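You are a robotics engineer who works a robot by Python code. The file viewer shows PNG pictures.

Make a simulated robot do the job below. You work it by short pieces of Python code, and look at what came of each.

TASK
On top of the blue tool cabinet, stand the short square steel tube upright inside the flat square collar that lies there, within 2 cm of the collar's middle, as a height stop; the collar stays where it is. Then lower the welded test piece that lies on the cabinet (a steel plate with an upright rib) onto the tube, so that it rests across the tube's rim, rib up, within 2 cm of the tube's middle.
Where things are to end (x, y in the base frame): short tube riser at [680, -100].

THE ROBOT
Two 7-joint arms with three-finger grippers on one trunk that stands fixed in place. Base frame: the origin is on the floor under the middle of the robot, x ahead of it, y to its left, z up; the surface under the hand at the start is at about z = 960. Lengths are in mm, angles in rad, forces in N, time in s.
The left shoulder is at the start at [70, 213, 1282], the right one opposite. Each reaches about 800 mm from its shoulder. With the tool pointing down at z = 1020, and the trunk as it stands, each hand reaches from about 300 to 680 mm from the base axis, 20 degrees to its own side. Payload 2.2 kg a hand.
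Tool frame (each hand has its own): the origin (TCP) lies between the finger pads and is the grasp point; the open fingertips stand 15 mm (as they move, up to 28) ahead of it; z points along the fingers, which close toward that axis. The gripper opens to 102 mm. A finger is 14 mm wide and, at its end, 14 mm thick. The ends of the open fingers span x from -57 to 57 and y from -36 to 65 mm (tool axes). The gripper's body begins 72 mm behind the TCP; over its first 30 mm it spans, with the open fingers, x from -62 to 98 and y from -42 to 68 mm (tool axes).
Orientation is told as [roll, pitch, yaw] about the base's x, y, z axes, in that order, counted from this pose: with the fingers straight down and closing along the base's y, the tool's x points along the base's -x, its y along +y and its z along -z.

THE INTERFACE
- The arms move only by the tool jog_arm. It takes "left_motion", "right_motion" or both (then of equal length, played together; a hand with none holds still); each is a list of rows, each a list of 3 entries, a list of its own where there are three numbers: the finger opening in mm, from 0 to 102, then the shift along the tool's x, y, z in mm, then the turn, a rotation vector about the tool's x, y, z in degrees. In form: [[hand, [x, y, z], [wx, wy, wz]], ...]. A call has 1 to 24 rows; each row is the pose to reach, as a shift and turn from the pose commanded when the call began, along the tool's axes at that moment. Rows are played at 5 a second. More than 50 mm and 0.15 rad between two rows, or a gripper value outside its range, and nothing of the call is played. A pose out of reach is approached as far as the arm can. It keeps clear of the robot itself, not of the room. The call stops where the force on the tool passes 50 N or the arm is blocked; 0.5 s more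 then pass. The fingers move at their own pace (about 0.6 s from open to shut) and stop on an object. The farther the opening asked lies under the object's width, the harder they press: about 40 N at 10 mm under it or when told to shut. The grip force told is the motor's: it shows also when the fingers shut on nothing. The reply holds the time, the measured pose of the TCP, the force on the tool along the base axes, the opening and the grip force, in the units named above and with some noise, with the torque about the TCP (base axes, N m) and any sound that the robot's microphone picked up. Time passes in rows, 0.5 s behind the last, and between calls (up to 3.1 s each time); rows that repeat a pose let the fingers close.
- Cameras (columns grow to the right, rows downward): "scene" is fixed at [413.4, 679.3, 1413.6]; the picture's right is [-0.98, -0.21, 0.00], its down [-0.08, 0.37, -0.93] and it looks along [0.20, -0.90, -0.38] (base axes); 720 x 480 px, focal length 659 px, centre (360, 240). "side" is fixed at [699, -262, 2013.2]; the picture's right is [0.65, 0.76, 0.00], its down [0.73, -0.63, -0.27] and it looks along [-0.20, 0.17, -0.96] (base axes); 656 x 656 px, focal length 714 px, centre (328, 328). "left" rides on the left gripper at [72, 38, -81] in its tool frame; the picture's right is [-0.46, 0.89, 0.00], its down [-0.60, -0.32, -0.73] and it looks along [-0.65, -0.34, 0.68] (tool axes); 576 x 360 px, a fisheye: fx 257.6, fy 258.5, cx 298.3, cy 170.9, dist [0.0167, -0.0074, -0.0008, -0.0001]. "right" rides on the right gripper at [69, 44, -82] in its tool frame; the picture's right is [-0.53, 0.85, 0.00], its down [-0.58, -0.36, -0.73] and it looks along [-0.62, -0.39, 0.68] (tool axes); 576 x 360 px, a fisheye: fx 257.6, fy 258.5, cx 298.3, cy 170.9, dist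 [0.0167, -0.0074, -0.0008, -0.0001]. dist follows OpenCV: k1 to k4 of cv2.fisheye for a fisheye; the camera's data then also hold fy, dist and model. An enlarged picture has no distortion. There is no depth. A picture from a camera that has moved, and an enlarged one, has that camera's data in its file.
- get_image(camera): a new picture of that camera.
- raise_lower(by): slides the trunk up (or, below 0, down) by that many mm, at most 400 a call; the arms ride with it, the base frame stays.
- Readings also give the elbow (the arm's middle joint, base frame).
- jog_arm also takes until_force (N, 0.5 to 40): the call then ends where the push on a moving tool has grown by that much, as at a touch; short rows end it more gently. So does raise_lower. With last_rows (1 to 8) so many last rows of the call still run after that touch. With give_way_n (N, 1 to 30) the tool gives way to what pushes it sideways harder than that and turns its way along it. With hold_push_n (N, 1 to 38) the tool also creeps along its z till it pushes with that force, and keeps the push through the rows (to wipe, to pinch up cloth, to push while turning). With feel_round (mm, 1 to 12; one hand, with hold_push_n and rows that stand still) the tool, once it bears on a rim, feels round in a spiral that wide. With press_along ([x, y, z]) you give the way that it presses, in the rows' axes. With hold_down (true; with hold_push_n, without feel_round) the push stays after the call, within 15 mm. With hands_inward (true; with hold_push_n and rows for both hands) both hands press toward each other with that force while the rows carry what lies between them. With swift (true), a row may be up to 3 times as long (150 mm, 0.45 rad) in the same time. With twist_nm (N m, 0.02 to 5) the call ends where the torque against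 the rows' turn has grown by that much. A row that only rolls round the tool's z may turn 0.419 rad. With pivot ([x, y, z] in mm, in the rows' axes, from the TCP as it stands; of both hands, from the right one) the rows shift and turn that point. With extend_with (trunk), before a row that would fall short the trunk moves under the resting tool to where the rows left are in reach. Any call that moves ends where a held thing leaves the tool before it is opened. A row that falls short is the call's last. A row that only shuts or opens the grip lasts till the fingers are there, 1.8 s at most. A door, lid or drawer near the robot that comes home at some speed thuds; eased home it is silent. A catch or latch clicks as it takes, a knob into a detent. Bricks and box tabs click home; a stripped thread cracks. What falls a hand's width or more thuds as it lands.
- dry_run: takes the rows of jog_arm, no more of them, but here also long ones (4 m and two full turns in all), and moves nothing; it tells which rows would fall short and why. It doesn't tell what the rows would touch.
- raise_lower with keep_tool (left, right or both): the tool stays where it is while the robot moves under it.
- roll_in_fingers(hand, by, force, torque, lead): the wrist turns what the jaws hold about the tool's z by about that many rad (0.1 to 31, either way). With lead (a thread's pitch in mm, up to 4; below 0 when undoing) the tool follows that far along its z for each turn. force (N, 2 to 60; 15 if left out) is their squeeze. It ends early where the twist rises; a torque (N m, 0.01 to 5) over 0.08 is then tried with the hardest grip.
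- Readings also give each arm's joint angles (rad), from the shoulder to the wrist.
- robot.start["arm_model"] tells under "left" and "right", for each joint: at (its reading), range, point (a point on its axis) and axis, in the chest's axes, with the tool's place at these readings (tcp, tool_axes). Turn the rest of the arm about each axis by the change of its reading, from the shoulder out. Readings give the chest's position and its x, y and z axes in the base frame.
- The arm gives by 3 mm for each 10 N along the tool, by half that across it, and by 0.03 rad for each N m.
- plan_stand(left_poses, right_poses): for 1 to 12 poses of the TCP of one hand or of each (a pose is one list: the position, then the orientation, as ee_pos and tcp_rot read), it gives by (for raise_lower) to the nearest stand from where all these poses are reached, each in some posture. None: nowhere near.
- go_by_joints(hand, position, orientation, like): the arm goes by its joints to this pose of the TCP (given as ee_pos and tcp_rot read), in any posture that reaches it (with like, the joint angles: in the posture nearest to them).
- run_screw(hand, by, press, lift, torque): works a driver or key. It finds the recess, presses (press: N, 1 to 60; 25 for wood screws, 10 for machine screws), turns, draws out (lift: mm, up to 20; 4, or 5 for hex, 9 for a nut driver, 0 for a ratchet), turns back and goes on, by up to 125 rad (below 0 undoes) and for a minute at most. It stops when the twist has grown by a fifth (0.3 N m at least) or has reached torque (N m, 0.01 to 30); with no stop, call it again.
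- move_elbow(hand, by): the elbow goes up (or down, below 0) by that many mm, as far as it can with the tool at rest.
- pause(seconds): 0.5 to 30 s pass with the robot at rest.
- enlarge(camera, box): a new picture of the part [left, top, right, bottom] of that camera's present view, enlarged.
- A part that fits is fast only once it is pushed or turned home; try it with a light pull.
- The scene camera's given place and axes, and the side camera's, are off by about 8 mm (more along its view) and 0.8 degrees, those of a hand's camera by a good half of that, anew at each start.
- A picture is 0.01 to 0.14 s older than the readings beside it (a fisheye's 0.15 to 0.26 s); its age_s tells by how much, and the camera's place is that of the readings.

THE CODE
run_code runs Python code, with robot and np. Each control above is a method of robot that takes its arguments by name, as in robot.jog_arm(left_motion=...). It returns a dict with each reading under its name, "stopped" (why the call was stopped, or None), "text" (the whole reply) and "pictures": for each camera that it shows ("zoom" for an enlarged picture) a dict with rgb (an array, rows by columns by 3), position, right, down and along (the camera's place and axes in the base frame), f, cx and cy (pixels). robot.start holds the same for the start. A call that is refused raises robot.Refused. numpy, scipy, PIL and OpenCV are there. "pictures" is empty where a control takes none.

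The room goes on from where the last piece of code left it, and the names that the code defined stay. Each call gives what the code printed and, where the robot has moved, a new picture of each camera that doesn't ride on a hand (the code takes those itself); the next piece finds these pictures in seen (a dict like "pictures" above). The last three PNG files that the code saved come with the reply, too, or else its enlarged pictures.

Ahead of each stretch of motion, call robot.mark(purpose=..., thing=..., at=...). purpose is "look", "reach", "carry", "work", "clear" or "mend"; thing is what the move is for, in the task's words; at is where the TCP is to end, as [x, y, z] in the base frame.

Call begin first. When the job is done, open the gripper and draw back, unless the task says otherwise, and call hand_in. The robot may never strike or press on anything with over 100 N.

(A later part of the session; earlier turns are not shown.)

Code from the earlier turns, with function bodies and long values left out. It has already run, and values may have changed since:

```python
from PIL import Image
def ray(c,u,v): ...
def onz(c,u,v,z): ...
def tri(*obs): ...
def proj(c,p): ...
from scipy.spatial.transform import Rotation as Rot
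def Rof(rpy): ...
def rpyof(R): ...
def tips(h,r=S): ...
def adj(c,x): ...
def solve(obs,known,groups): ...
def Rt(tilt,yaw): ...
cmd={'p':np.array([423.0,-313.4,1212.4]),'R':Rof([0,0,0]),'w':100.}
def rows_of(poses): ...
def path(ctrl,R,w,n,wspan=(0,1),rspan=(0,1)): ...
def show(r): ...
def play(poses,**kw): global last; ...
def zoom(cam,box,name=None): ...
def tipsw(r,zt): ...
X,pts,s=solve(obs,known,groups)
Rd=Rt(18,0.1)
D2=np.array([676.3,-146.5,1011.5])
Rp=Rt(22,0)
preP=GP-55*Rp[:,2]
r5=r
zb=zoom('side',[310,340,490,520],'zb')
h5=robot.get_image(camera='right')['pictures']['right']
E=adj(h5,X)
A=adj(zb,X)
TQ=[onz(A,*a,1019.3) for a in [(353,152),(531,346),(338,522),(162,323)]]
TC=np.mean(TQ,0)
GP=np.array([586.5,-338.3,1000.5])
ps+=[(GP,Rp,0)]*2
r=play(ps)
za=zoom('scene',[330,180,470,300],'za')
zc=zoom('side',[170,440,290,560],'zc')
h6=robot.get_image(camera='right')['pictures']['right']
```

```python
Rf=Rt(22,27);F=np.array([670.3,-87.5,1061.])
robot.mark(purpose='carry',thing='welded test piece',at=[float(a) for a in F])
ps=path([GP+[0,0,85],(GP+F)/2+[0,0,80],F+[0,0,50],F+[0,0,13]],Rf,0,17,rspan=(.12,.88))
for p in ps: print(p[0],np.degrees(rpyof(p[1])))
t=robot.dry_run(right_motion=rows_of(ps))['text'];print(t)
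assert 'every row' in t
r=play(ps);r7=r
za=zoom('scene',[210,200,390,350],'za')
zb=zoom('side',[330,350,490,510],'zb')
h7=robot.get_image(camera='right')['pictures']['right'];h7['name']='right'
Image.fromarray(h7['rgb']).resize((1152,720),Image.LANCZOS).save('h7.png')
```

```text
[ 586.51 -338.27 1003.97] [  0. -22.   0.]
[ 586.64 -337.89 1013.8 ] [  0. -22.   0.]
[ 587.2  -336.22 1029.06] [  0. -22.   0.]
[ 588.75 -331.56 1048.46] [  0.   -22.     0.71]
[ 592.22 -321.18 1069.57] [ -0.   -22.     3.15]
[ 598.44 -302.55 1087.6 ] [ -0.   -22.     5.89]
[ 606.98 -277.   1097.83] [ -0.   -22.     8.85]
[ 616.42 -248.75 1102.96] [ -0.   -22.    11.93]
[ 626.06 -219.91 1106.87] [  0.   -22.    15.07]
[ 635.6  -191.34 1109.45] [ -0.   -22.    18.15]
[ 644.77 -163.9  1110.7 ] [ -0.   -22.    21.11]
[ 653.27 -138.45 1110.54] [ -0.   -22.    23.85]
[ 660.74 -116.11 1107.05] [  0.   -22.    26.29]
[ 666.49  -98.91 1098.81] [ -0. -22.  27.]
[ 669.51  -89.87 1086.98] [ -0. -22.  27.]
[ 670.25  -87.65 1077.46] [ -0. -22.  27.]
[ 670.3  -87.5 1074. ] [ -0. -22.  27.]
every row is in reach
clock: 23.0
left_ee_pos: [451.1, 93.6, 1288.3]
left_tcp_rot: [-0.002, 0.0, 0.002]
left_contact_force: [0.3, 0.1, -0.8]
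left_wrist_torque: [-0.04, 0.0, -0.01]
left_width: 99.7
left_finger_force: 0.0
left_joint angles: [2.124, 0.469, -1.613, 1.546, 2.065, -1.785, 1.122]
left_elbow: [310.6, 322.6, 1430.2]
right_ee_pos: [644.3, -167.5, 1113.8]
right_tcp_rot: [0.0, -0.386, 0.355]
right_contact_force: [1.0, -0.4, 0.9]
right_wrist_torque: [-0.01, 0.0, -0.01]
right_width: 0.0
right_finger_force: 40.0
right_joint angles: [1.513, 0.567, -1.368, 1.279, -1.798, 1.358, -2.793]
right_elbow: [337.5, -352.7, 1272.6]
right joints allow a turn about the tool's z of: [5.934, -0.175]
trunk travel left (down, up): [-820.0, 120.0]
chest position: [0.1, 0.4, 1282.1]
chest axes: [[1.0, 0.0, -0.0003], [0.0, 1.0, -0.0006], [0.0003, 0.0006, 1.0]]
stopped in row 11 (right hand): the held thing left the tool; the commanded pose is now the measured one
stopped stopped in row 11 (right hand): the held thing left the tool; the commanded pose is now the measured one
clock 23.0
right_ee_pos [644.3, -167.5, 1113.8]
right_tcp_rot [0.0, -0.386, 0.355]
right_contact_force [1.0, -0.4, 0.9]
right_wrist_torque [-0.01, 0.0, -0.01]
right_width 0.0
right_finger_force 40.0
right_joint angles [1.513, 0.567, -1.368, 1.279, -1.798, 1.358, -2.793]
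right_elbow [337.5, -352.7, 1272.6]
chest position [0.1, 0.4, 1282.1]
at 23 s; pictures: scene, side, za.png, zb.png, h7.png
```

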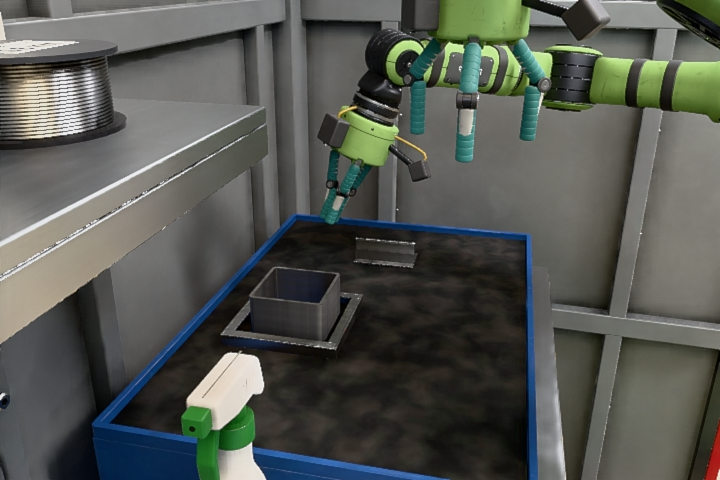

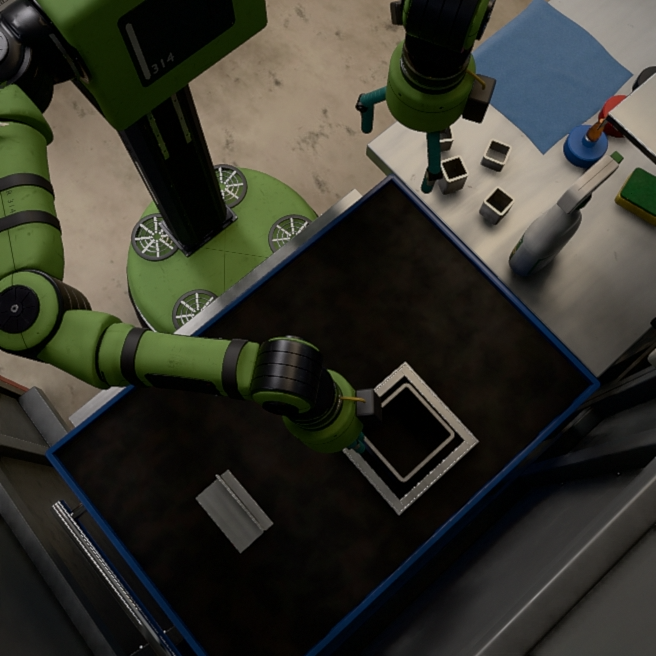

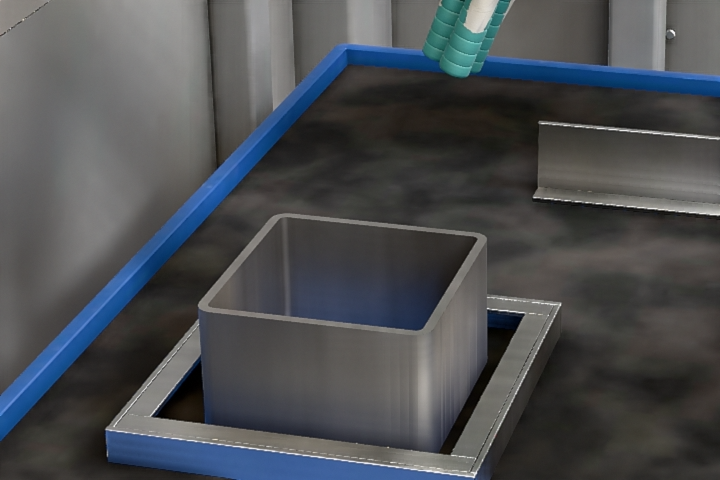

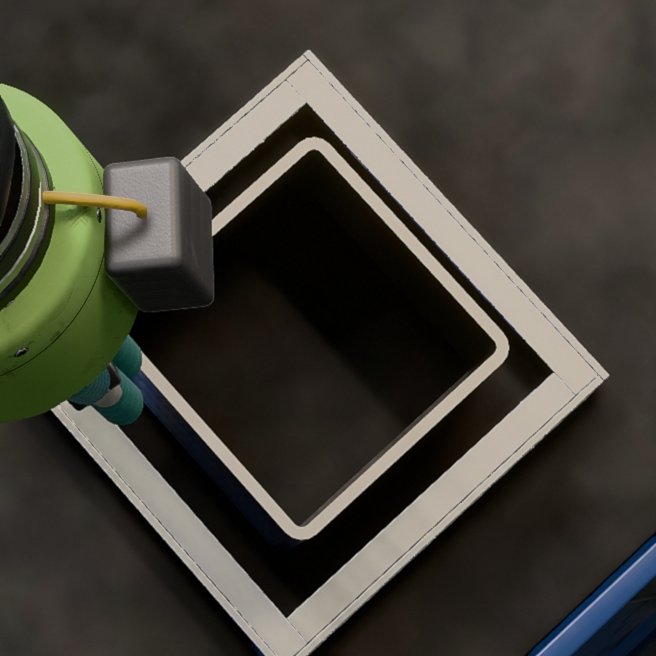

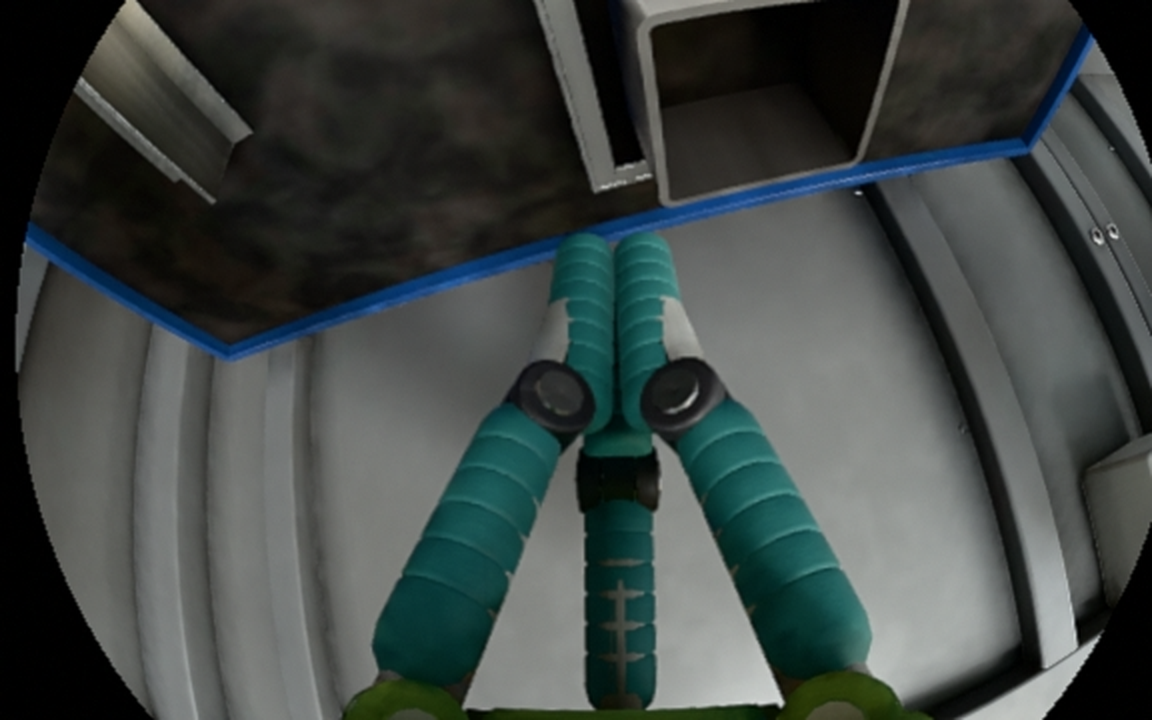

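```python
za=zoom('scene',[330,210,440,290],'za')
zc=zoom('side',[175,450,295,570],'zc')
print({k:v for k,v in r7.items() if k not in('pictures','text') and not k.startswith('left')})
```

```text
{'stopped': 'stopped in row 11 (right hand): the held thing left the tool; the commanded pose is now the measured one', 'clock': 23.0, 'right_ee_pos': [644.3, -167.5, 1113.8], 'right_tcp_rot': [0.0, -0.386, 0.355], 'right_contact_force': [1.0, -0.4, 0.9], 'right_wrist_torque': [-0.01, 0.0, -0.01], 'right_width': 0.0, 'right_finger_force': 40.0, 'right_joint angles': [1.513, 0.567, -1.368, 1.279, -1.798, 1.358, -2.793], 'right_elbow': [337.5, -352.7, 1272.6], "right joints allow a turn about the tool's z of": [5.934, -0.175], 'trunk travel left (down, up)': [-820.0, 120.0], 'chest position': [0.1, 0.4, 1282.1], 'chest axes': [[1.0, 0.0, -0.0003], [0.0, 1.0, -0.0006], [0.0003, 0.0006, 1.0]], 'stopped in row 11 (right hand)': 'the held thing left the tool; the commanded pose is now the measured one'}
at 23 s; pictures: za.png, zc.png
```

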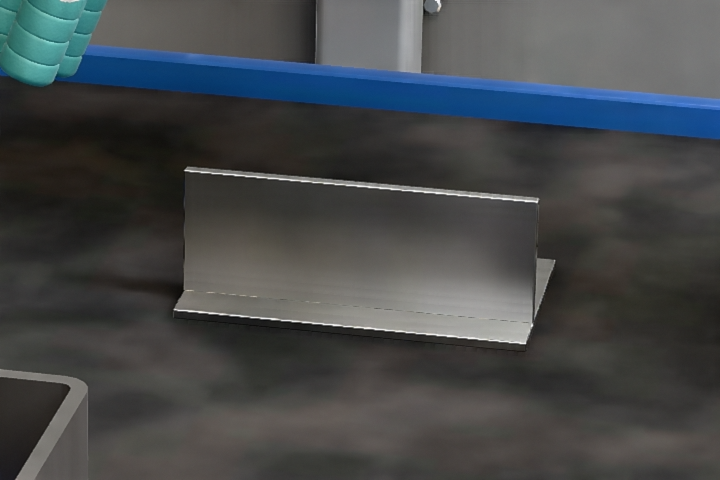

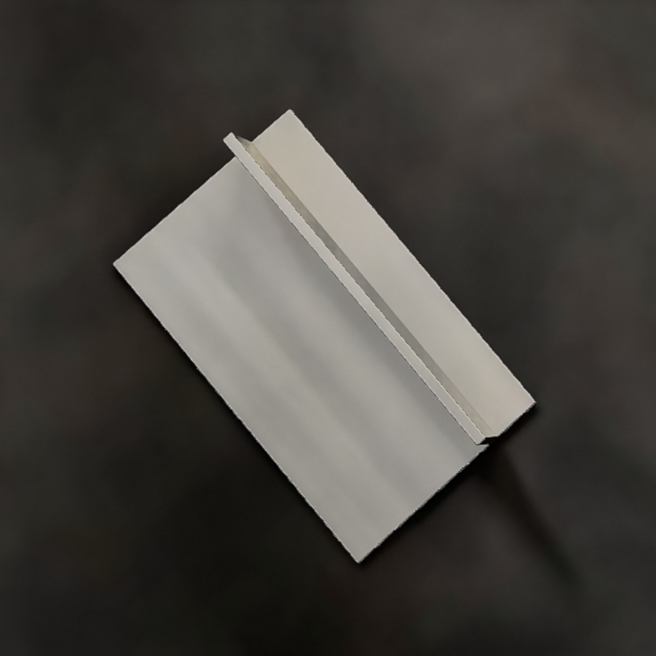

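```python
A,B=adj(zc,X),adj(za,X)
PQ=[onz(A,*a,961.7) for a in [(290,110),(535,403),(358,562),(113,263)]];PC=np.mean(PQ,0)
RQ=[onz(A,*a,999.0) for a in [(228,136),(481,441)]];RC=np.mean(RQ,0)
d=(PQ[1]-PQ[0])+(PQ[2]-PQ[3])+(RQ[1]-RQ[0]);yawP=np.degrees(np.arctan2(d[1],d[0]))
print(PQ,PC,RQ,RC,yawP)
print(tri((A,228,136),(B,539,200)),tri((A,481,441),(B,186,169)),tri((A,535,403),(B,174,310)))
Rp=Rt(20,yawP);GP=np.array([RC[0]-5.0,RC[1]-3.6,996.0]);preP=GP-50*Rp[:,2]
print(robot.dry_run(right_motion=rows_of([(preP,Rp,40),(GP,Rp,30),(GP+[0,0,90],Rp,0),([672,-88,1090],Rt(20,27),0),([672,-88,1054],Rt(20,27),0)]))['text'])
robot.mark(purpose='mend',thing='welded test piece',at=[float(a) for a in GP])
ps=path([preP+[-8,15,50],preP],Rp,42,10,wspan=(0,.5))
r=play(ps);r8=r
za=zoom('scene',[330,190,450,290],'za')
zc=zoom('side',[175,450,295,570],'zc')
print(preP)
```

```text
[array([ 553.77, -316.92,  961.7 ]), array([ 653.73, -316.06,  961.7 ]), array([ 654.09, -375.63,  961.7 ]), array([ 554.01, -376.65,  961.7 ])] [ 603.9  -346.32  961.7 ] [array([ 553.6 , -330.97,  999.  ]), array([ 653.48, -330.19,  999.  ])] [ 603.54 -330.58  999.  ] 0.506518400762561
(array([ 553.66, -330.97,  998.74]), [np.float64(0.0925553414462106), np.float64(0.09255534144618961)]) (array([ 653.64, -330.16,  998.67]), [np.float64(0.17766491571106593), np.float64(0.17766491571094578)]) (array([ 653.76, -316.07,  961.34]), [np.float64(0.04888162930563924), np.float64(0.048881629305444)])
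every row is in reach
stopped None
clock 25.6
right_ee_pos [579.6, -334.4, 1041.7]
right_tcp_rot [0.002, -0.351, 0.008]
right_contact_force [-0.2, -0.5, 0.4]
right_wrist_torque [0.04, 0.01, 0.03]
right_width 39.5
right_finger_force 0.2
right_joint angles [1.351, 1.005, -1.384, 1.548, -1.868, 1.265, -2.592]
right_elbow [248.0, -456.3, 1246.8]
chest position [0.2, 0.9, 1282.6]
[ 581.44 -334.33 1042.98]
at 26 s; pictures: scene, side, za.png, zc.png
```

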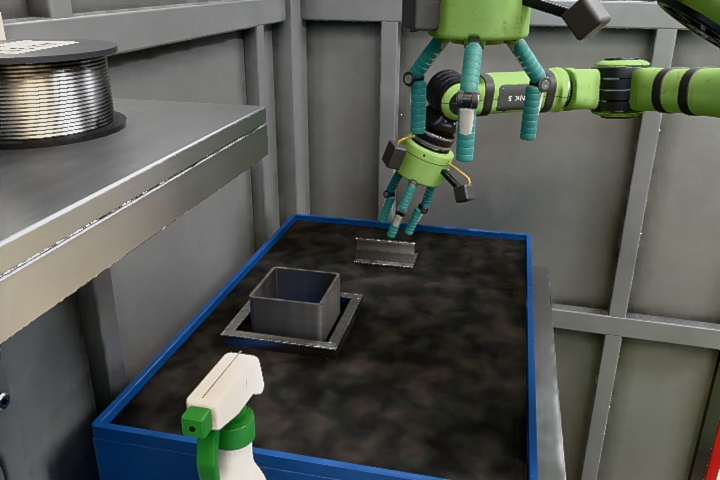

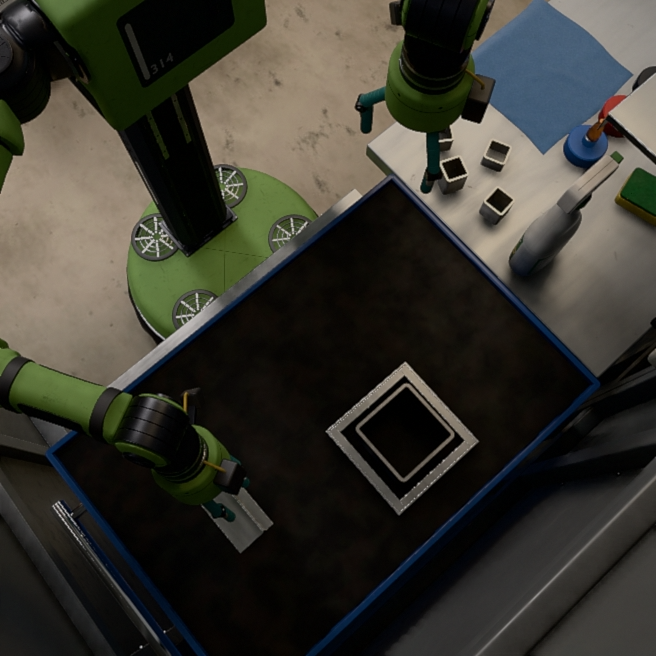

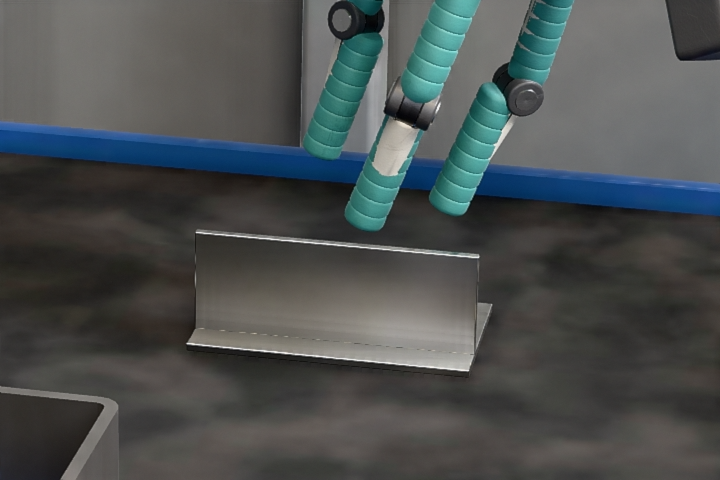

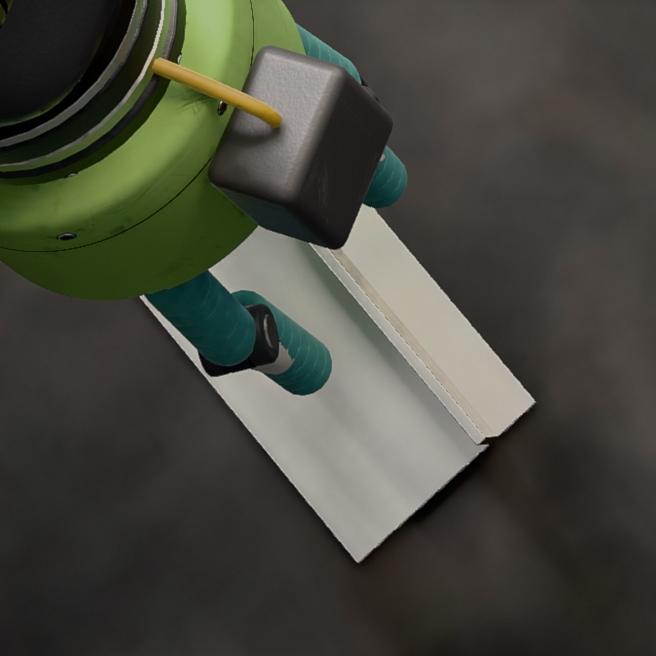

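```python
A,B=adj(zc,X),adj(za,X)
print(tri((A,378,180),(B,364,219)),tri((A,302,366),(B,322,148)),tipsw(r8,25))
GP=np.array([599.5,-334.4,996.6])
ps=path([GP],Rp,24,7,wspan=(0.45,.95))
ps+=[(GP,Rp,0)]*3
r=play(ps);r9=r
za=zoom('scene',[330,190,450,290],'za')
zc=zoom('side',[175,450,295,570],'zc')
h9=robot.get_image(camera='right')['pictures']['right'];h9['name']='right'
Image.fromarray(h9['rgb']).resize((1152,720),Image.LANCZOS).save('h9.png')
```

```text
(array([ 589.82, -308.11, 1017.91]), [np.float64(0.5804792290592646), np.float64(0.5804792290593576)]) (array([ 612.89, -349.9 , 1026.44]), [np.float64(0.4793693747126779), np.float64(0.4793693747126678)]) [array([ 587.96, -307.53, 1018.27]), array([ 566.56, -347.83, 1010.23]), array([ 610.06, -347.48, 1026.16])]
stopped None
clock 28.3
right_ee_pos [600.9, -333.8, 995.4]
right_tcp_rot [0.003, -0.35, 0.01]
right_contact_force [0.5, -1.0, -0.1]
right_mean force [0.05, 0.16, -0.23]
right_wrist_torque [0.05, 0.01, -0.06]
right_width 5.4
right_finger_force 39.6
right_joint angles [1.279, 0.92, -1.407, 1.398, -1.895, 1.162, -2.637]
right_elbow [269.4, -437.6, 1228.4]
chest position [0.3, 1.0, 1282.6]
at 28 s; pictures: scene, side, za.png, zc.png, h9.png
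```

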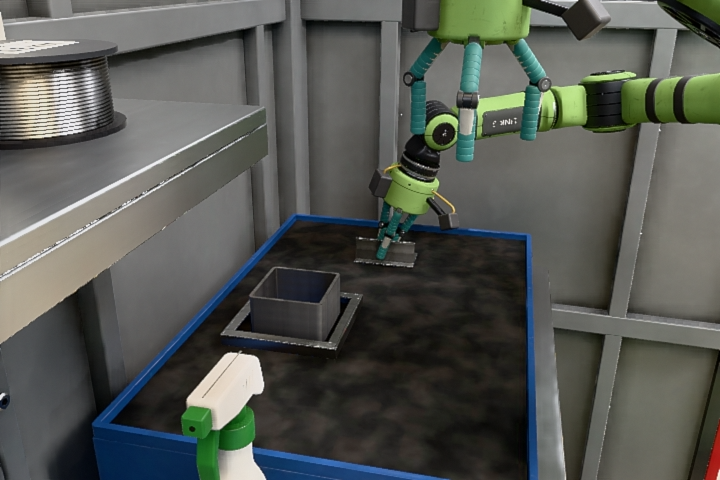

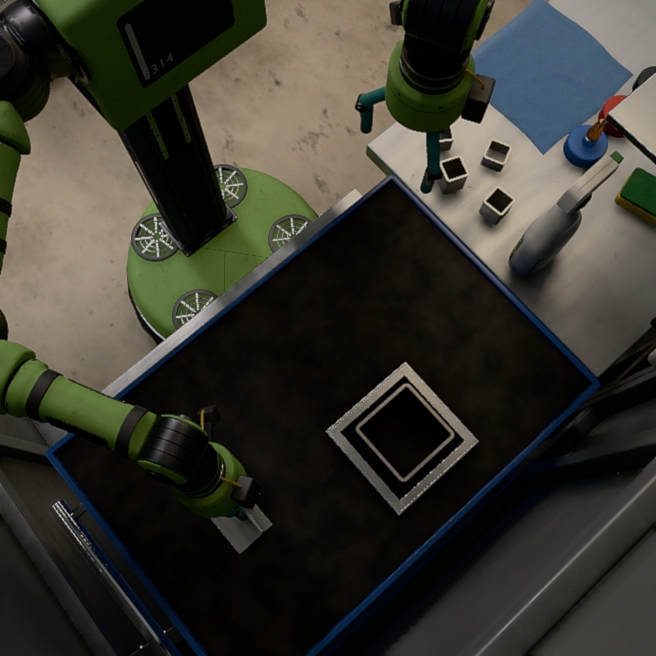

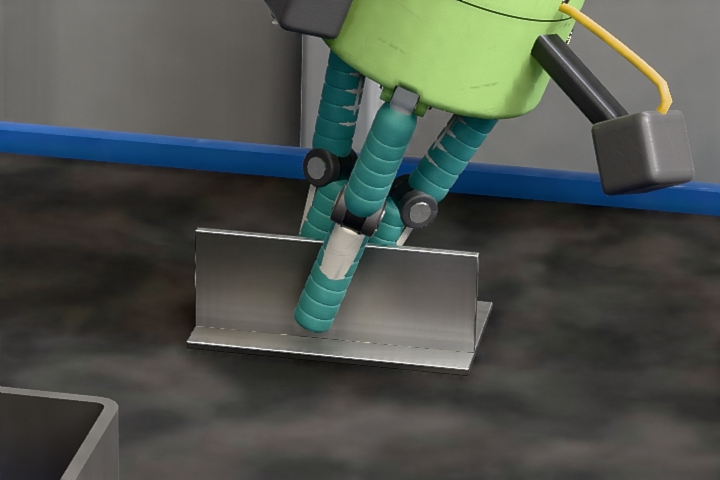

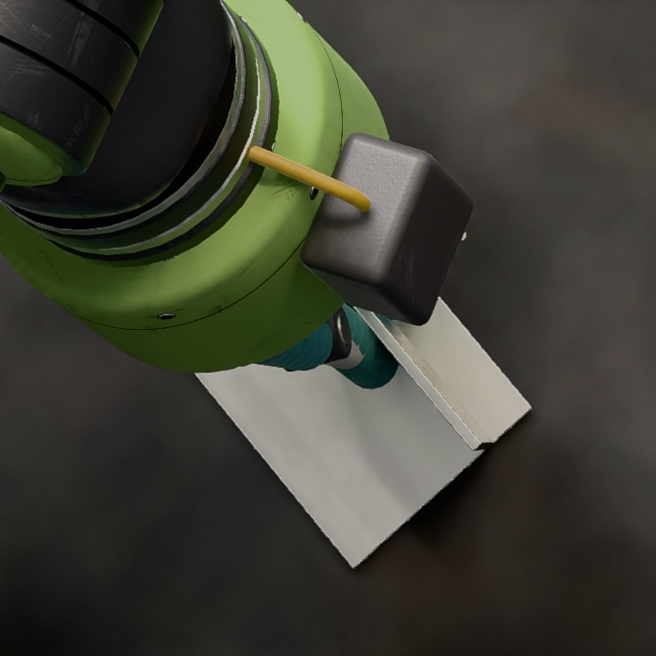

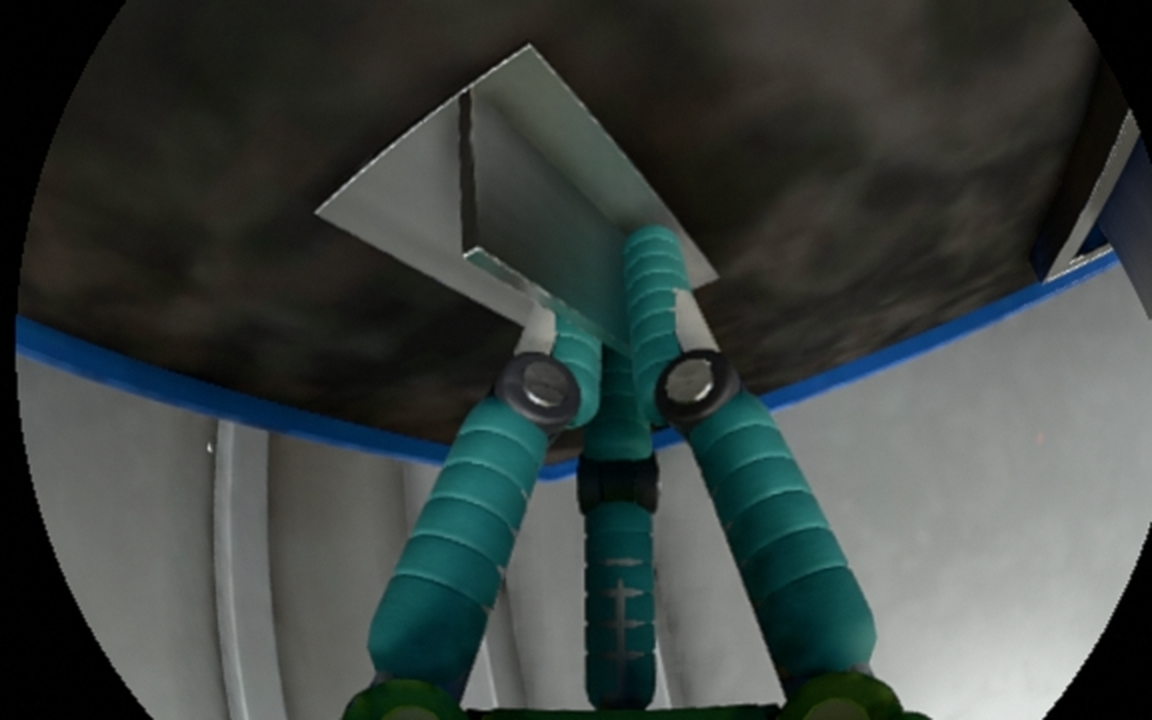

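```python
PC2=PC+[0,-1.7,0]
off=Rot.from_euler('z',np.radians(27-yawP)).apply(np.r_[PC2[:2]-[600.3,-334.1],0])
Rf=Rt(20,27);F=np.array([TC[0]-off[0],TC[1]-off[1],GP[2]+60]);print(F)
robot.mark(purpose='carry',thing='welded test piece',at=[float(a) for a in F])
r=play(path([GP+[0,0,30]],Rp,0,6));r10=r
za=zoom('scene',[330,190,450,290],'za')
h10=robot.get_image(camera='right')['pictures']['right'];h10['name']='right'
Image.fromarray(h10['rgb']).resize((1152,720),Image.LANCZOS).save('h10.png')
```

```text
[ 672.62  -84.79 1056.6 ]
stopped None
clock 29.9
right_ee_pos [599.4, -334.8, 1026.3]
right_tcp_rot [0.003, -0.35, 0.01]
right_contact_force [-0.4, -0.1, -2.9]
right_wrist_torque [0.0, 0.0, -0.01]
right_width 5.4
right_finger_force 39.5
right_joint angles [1.33, 0.939, -1.386, 1.435, -1.874, 1.23, -2.637]
right_elbow [266.9, -440.7, 1238.0]
chest position [0.7, 0.8, 1282.6]
at 30 s; pictures: scene, side, za.png, h10.png
```

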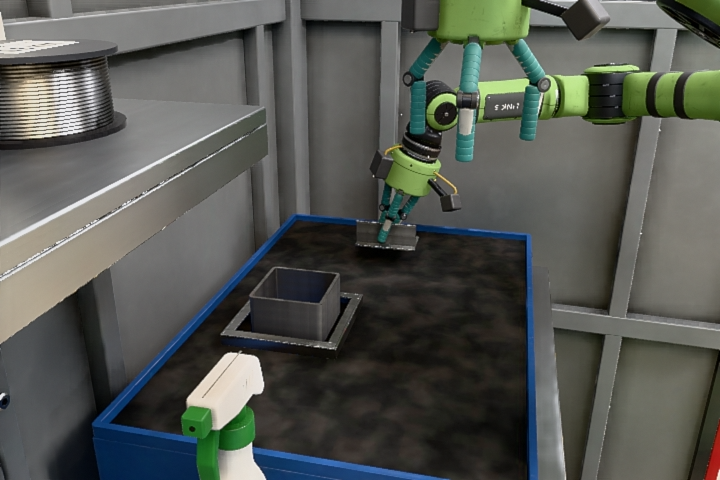

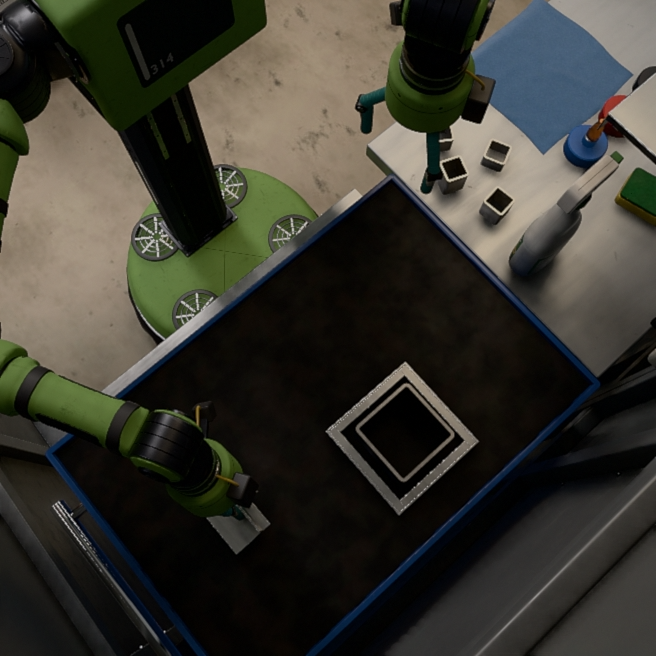

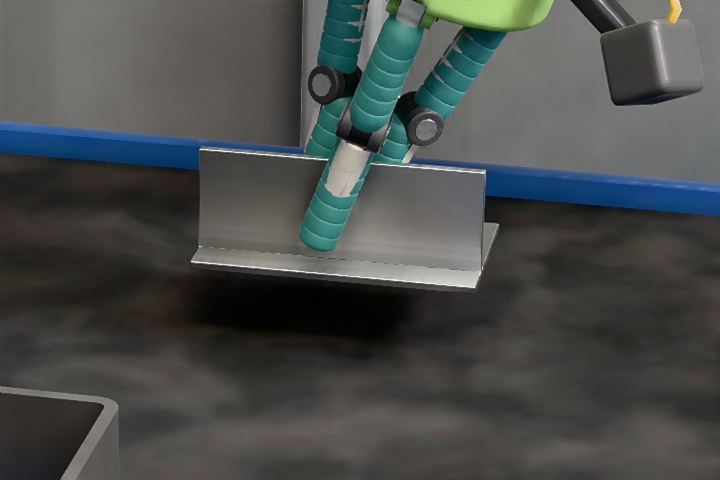

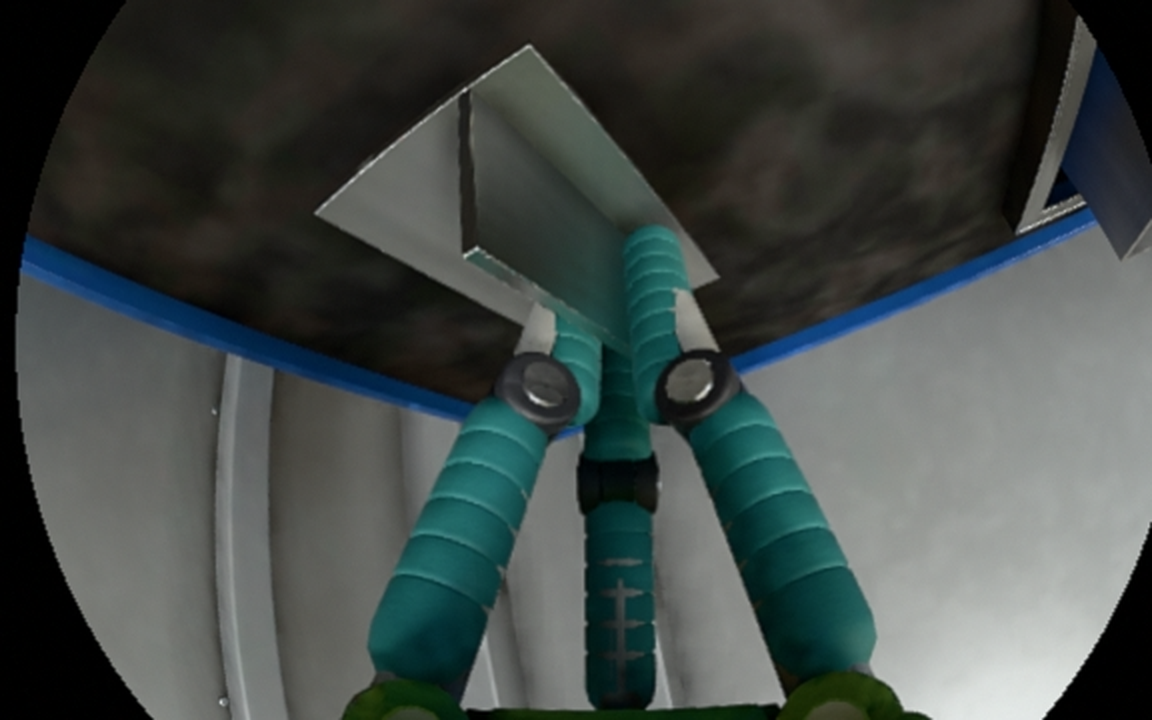

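```python
ps=path([GP+[5,18,75],(GP+F)/2+[0,0,62],F+[0,0,32],F+[0,0,12]],Rf,0,17,rspan=(.08,.92))
for p in ps: print(p[0])
t=robot.dry_run(right_motion=rows_of(ps+[(F+[0,0,-3],Rf,0)]))['text'];print(t)
assert 'every row' in t
r=play(ps);r11=r
za=zoom('scene',[210,200,390,350],'za')
zb=zoom('side',[330,350,490,510],'zb')
h11=robot.get_image(camera='right')['pictures']['right'];h11['name']='right'
Image.fromarray(h11['rgb']).resize((1152,720),Image.LANCZOS).save('h11.png')
```

```text
[ 599.81 -333.29 1029.26]
[ 600.81 -329.73 1036.58]
[ 602.76 -322.88 1047.23]
[ 606.   -311.67 1059.16]
[ 610.68 -295.62 1069.89]
[ 616.6  -275.46 1077.49]
[ 623.34 -252.64 1081.66]
[ 630.43 -228.61 1084.6 ]
[ 637.62 -204.15 1086.7 ]
[ 644.73 -179.98 1087.99]
[ 651.53 -156.8  1088.55]
[ 657.82 -135.31 1088.4 ]
[ 663.4  -116.27 1086.92]
[ 668.01 -100.55 1083.65]
[ 671.23  -89.54 1078.11]
[ 672.52  -85.14 1071.46]
[ 672.62  -84.79 1068.6 ]
every row is in reach
stopped None
clock 34.0
right_ee_pos [672.5, -84.1, 1069.6]
right_tcp_rot [0.005, -0.352, 0.466]
right_contact_force [0.2, -1.0, -1.0]
right_wrist_torque [-0.01, -0.01, -0.02]
right_width 5.4
right_finger_force 39.7
right_joint angles [1.466, 0.26, -1.386, 0.925, -1.81, 1.286, -2.951]
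right_elbow [369.8, -260.3, 1255.5]
chest position [0.3, 0.6, 1282.4]
at 34 s; pictures: scene, side, za.png, zb.png, h11.png
```

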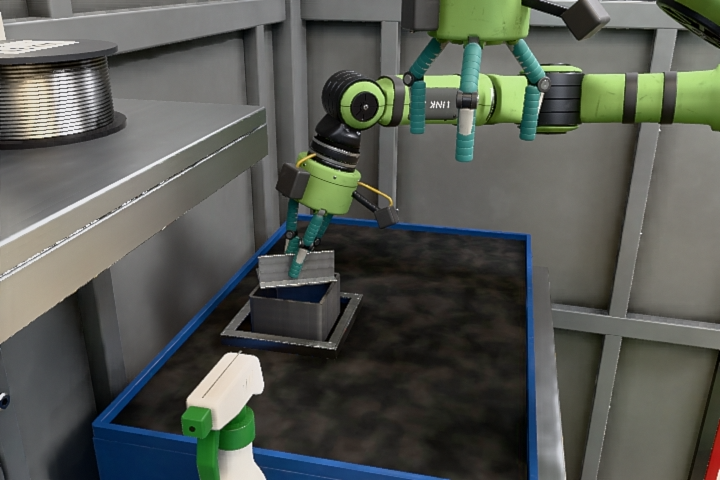

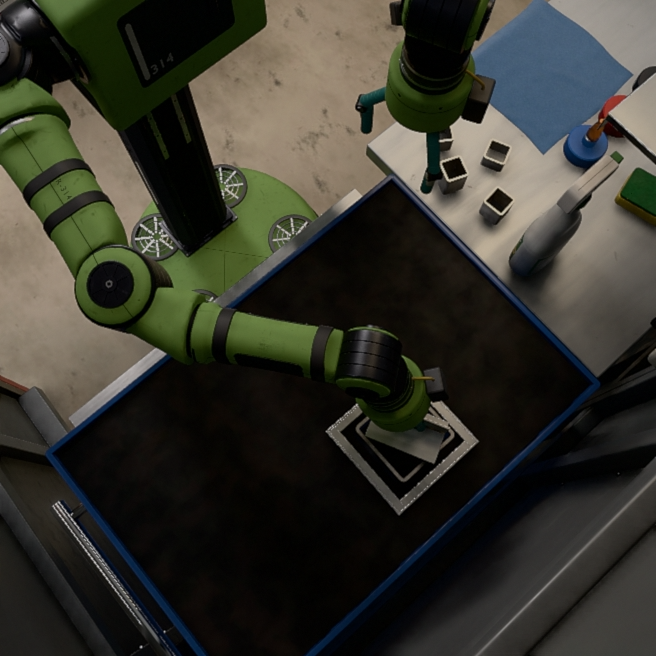

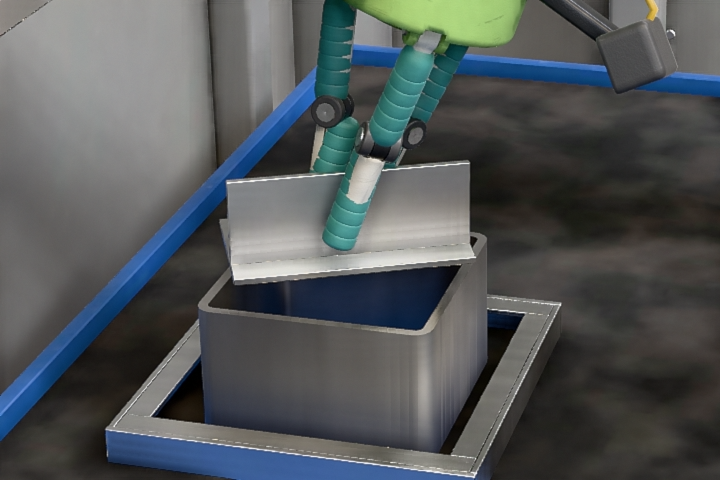

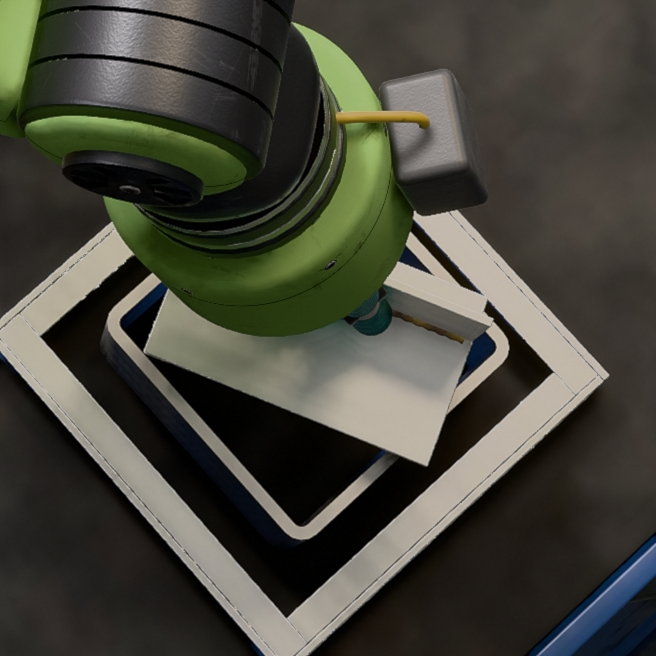

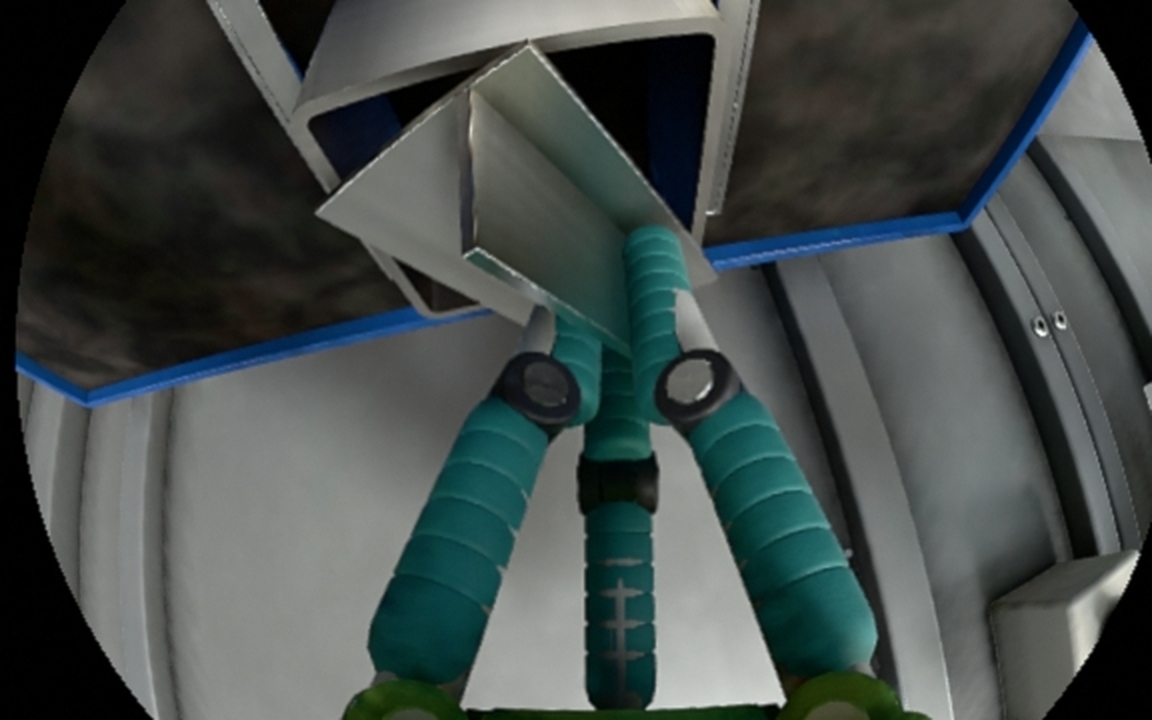

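```python
A,B=adj(zb,X),adj(za,X)
a=tri((A,427,466),(B,220,220));b=tri((A,487,296),(B,234,281));print(a,b)
zt=(a[0][2]+b[0][2])/2
c=onz(A,144,352,zt);d=onz(B,475,257,zt)
for q in (a[0],b[0],c,d): print(q-TC)
ctr=(b[0]+c)/2;print(ctr-TC, np.degrees(np.arctan2(*(a[0]-c)[[1,0]])))
```

```text
(array([ 739.96,  -97.82, 1035.55]), [np.float64(0.013727555781869146), np.float64(0.013727555781870293)]) (array([ 712.64,  -43.99, 1035.27]), [np.float64(0.3310577146236763), np.float64(0.3310577146238553)])
[57.92 -2.18 16.25]
[30.59 51.65 15.97]
[-31.21 -47.6   16.11]
[-57.98   7.16  16.11]
[-0.31  2.03 16.04] 27.004940676139356
at 34 s; pictures: none, as the robot has not moved
```

```python
p0=cmd['p'].copy();F2=p0+[0.2,-2.0,-15]
ps=[]
for s in (.15,.35,.55,.72,.84,.93,1):
    q=p0+(F2-p0)*s;q[:2]=p0[:2]+(F2-p0)[:2]*min(1,s/.55);ps.append((q,Rf,0))
r=play(ps,until_force=5);r12=r
za=zoom('scene',[210,200,390,350],'za')
zb=zoom('side',[330,350,490,510],'zb')
h12=robot.get_image(camera='right')['pictures']['right'];h12['name']='right'
Image.fromarray(h12['rgb']).resize((1152,720),Image.LANCZOS).save('h12.png')
```

```text
stopped None
clock 35.6
right_ee_pos [672.4, -87.7, 1055.9]
right_tcp_rot [0.005, -0.354, 0.466]
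right_contact_force [0.3, 0.1, -0.2]
right_wrist_torque [-0.04, 0.07, 0.03]
right_width 5.4
right_finger_force 40.1
right_joint angles [1.445, 0.267, -1.393, 0.929, -1.819, 1.262, -2.953]
right_elbow [367.4, -268.4, 1250.9]
chest position [0.2, 0.7, 1282.4]
at 36 s; pictures: scene, side, za.png, zb.png, h12.png
```

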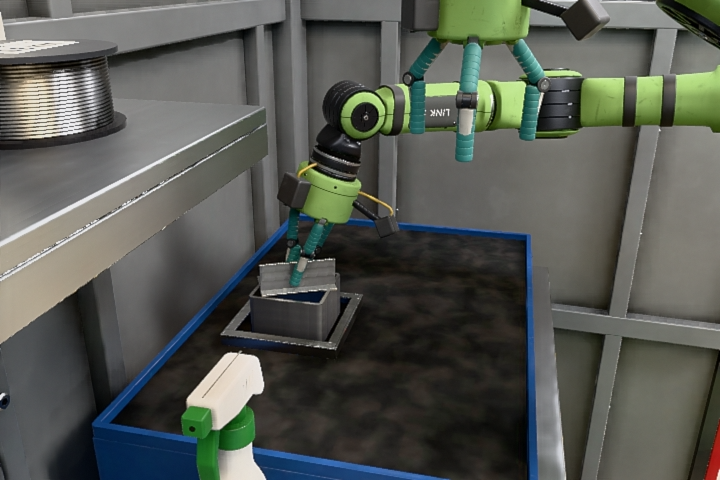

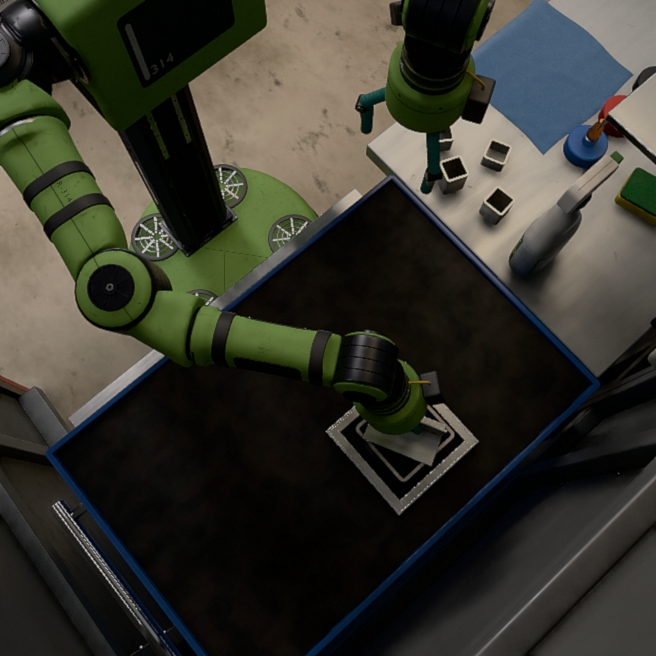

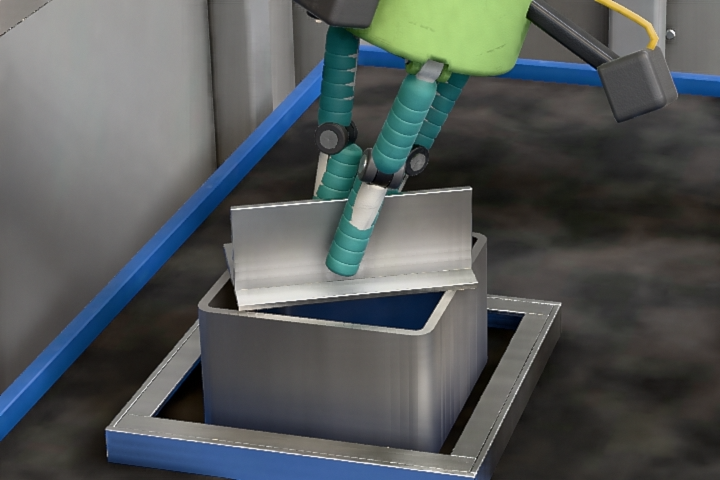

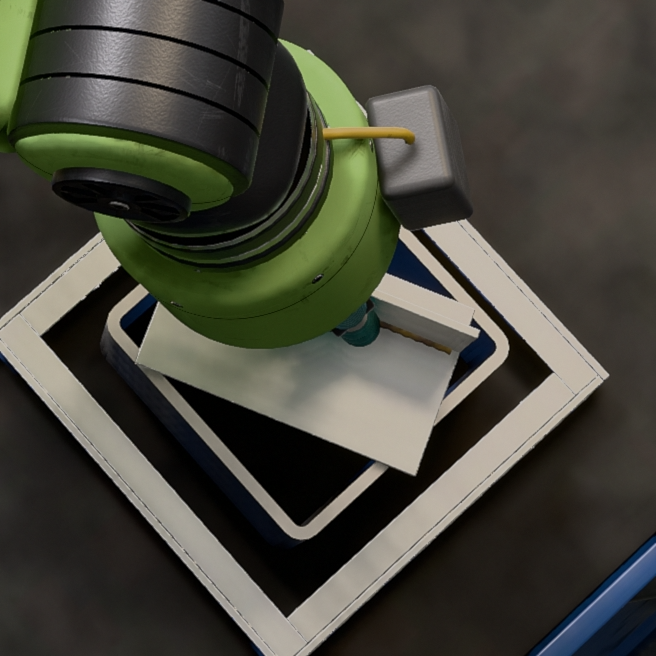

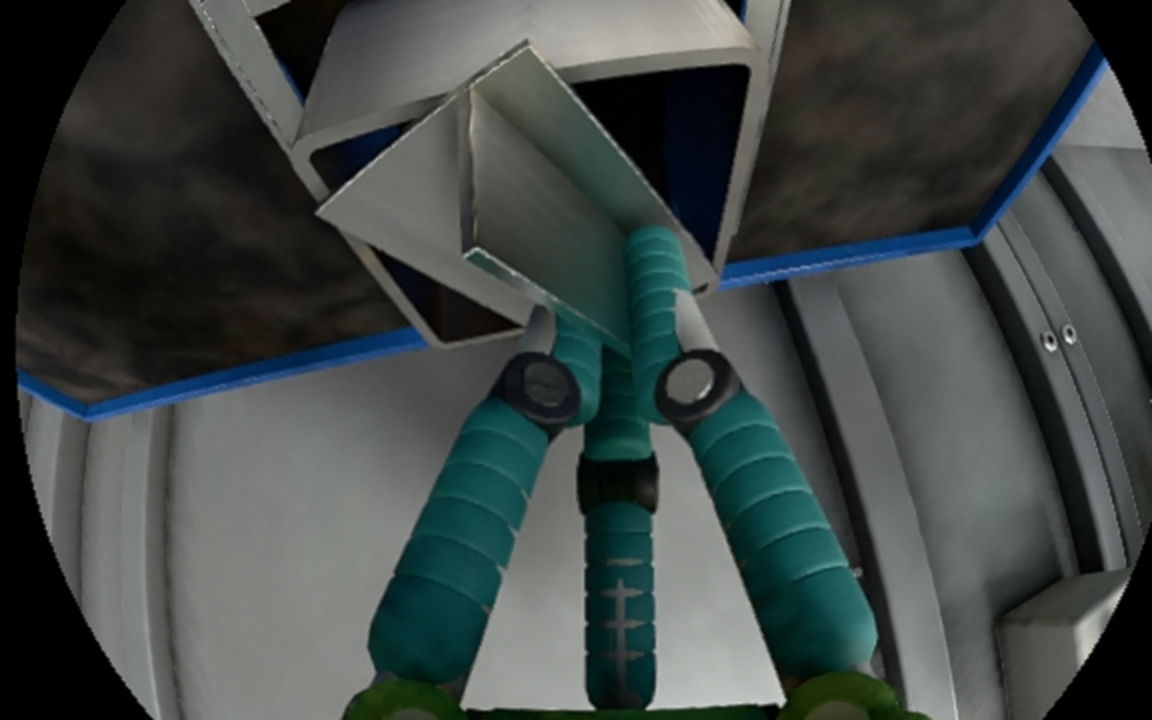

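```python
A,B=adj(zb,X),adj(za,X)
a=tri((A,415,475),(B,224,245))[0];b=tri((A,474,307),(B,239,306))[0];print(a-TC,b-TC)
assert max(a[2],b[2])-TC[2]<4.5
ty,tz=Rf[:,1],Rf[:,2]
b0=F2+[0,0,2.5]-1.0*ty
ps=[(F2+[0,0,.5],Rf,20),(F2+[0,0,1.5],Rf,20),(b0,Rf,20)]
for s_,w,yw,dx in ((6,24,27,0),(17,30,27,0),(33,34,27,0),(53,44,26.5,1),(76,60,24.5,6),(98,76,21.5,16),(116,90,18.5,29),(128,100,16,40),(133,100,15,45)):
    ps.append((b0-1.0*ty-s_*tz+np.array([-.85,-.5,0])*dx,Rt(20,yw),w))
t=robot.dry_run(right_motion=rows_of(ps))['text'];print(t,ps[-1][0])
assert 'every row' in t
robot.mark(purpose='clear',thing='welded test piece',at=[float(a) for a in ps[-1][0]])
r=play(ps)
za=zoom('scene',[210,200,390,350],'za')
zb=zoom('side',[310,340,490,520],'zb')
h13=robot.get_image(camera='right')['pictures']['right'];h13['name']='right'
Image.fromarray(h13['rgb']).resize((1152,720),Image.LANCZOS).save('h13.png')
```

```text
[57.97 -5.04  3.07] [30.45 48.55  3.18]
every row is in reach [ 594.95 -131.73 1181.08]
stopped None
clock 39.2
right_ee_pos [593.1, -132.6, 1181.2]
right_tcp_rot [-0.001, -0.353, 0.263]
right_contact_force [0.0, -0.3, 0.5]
right_wrist_torque [0.01, 0.03, 0.0]
right_width 97.8
right_finger_force 0.1
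right_joint angles [1.634, 0.557, -1.335, 1.482, -1.759, 1.562, -2.499]
right_elbow [337.5, -348.9, 1305.4]
chest position [1.7, -0.8, 1280.8]
at 39 s; pictures: scene, side, za.png, zb.png, h13.png
```

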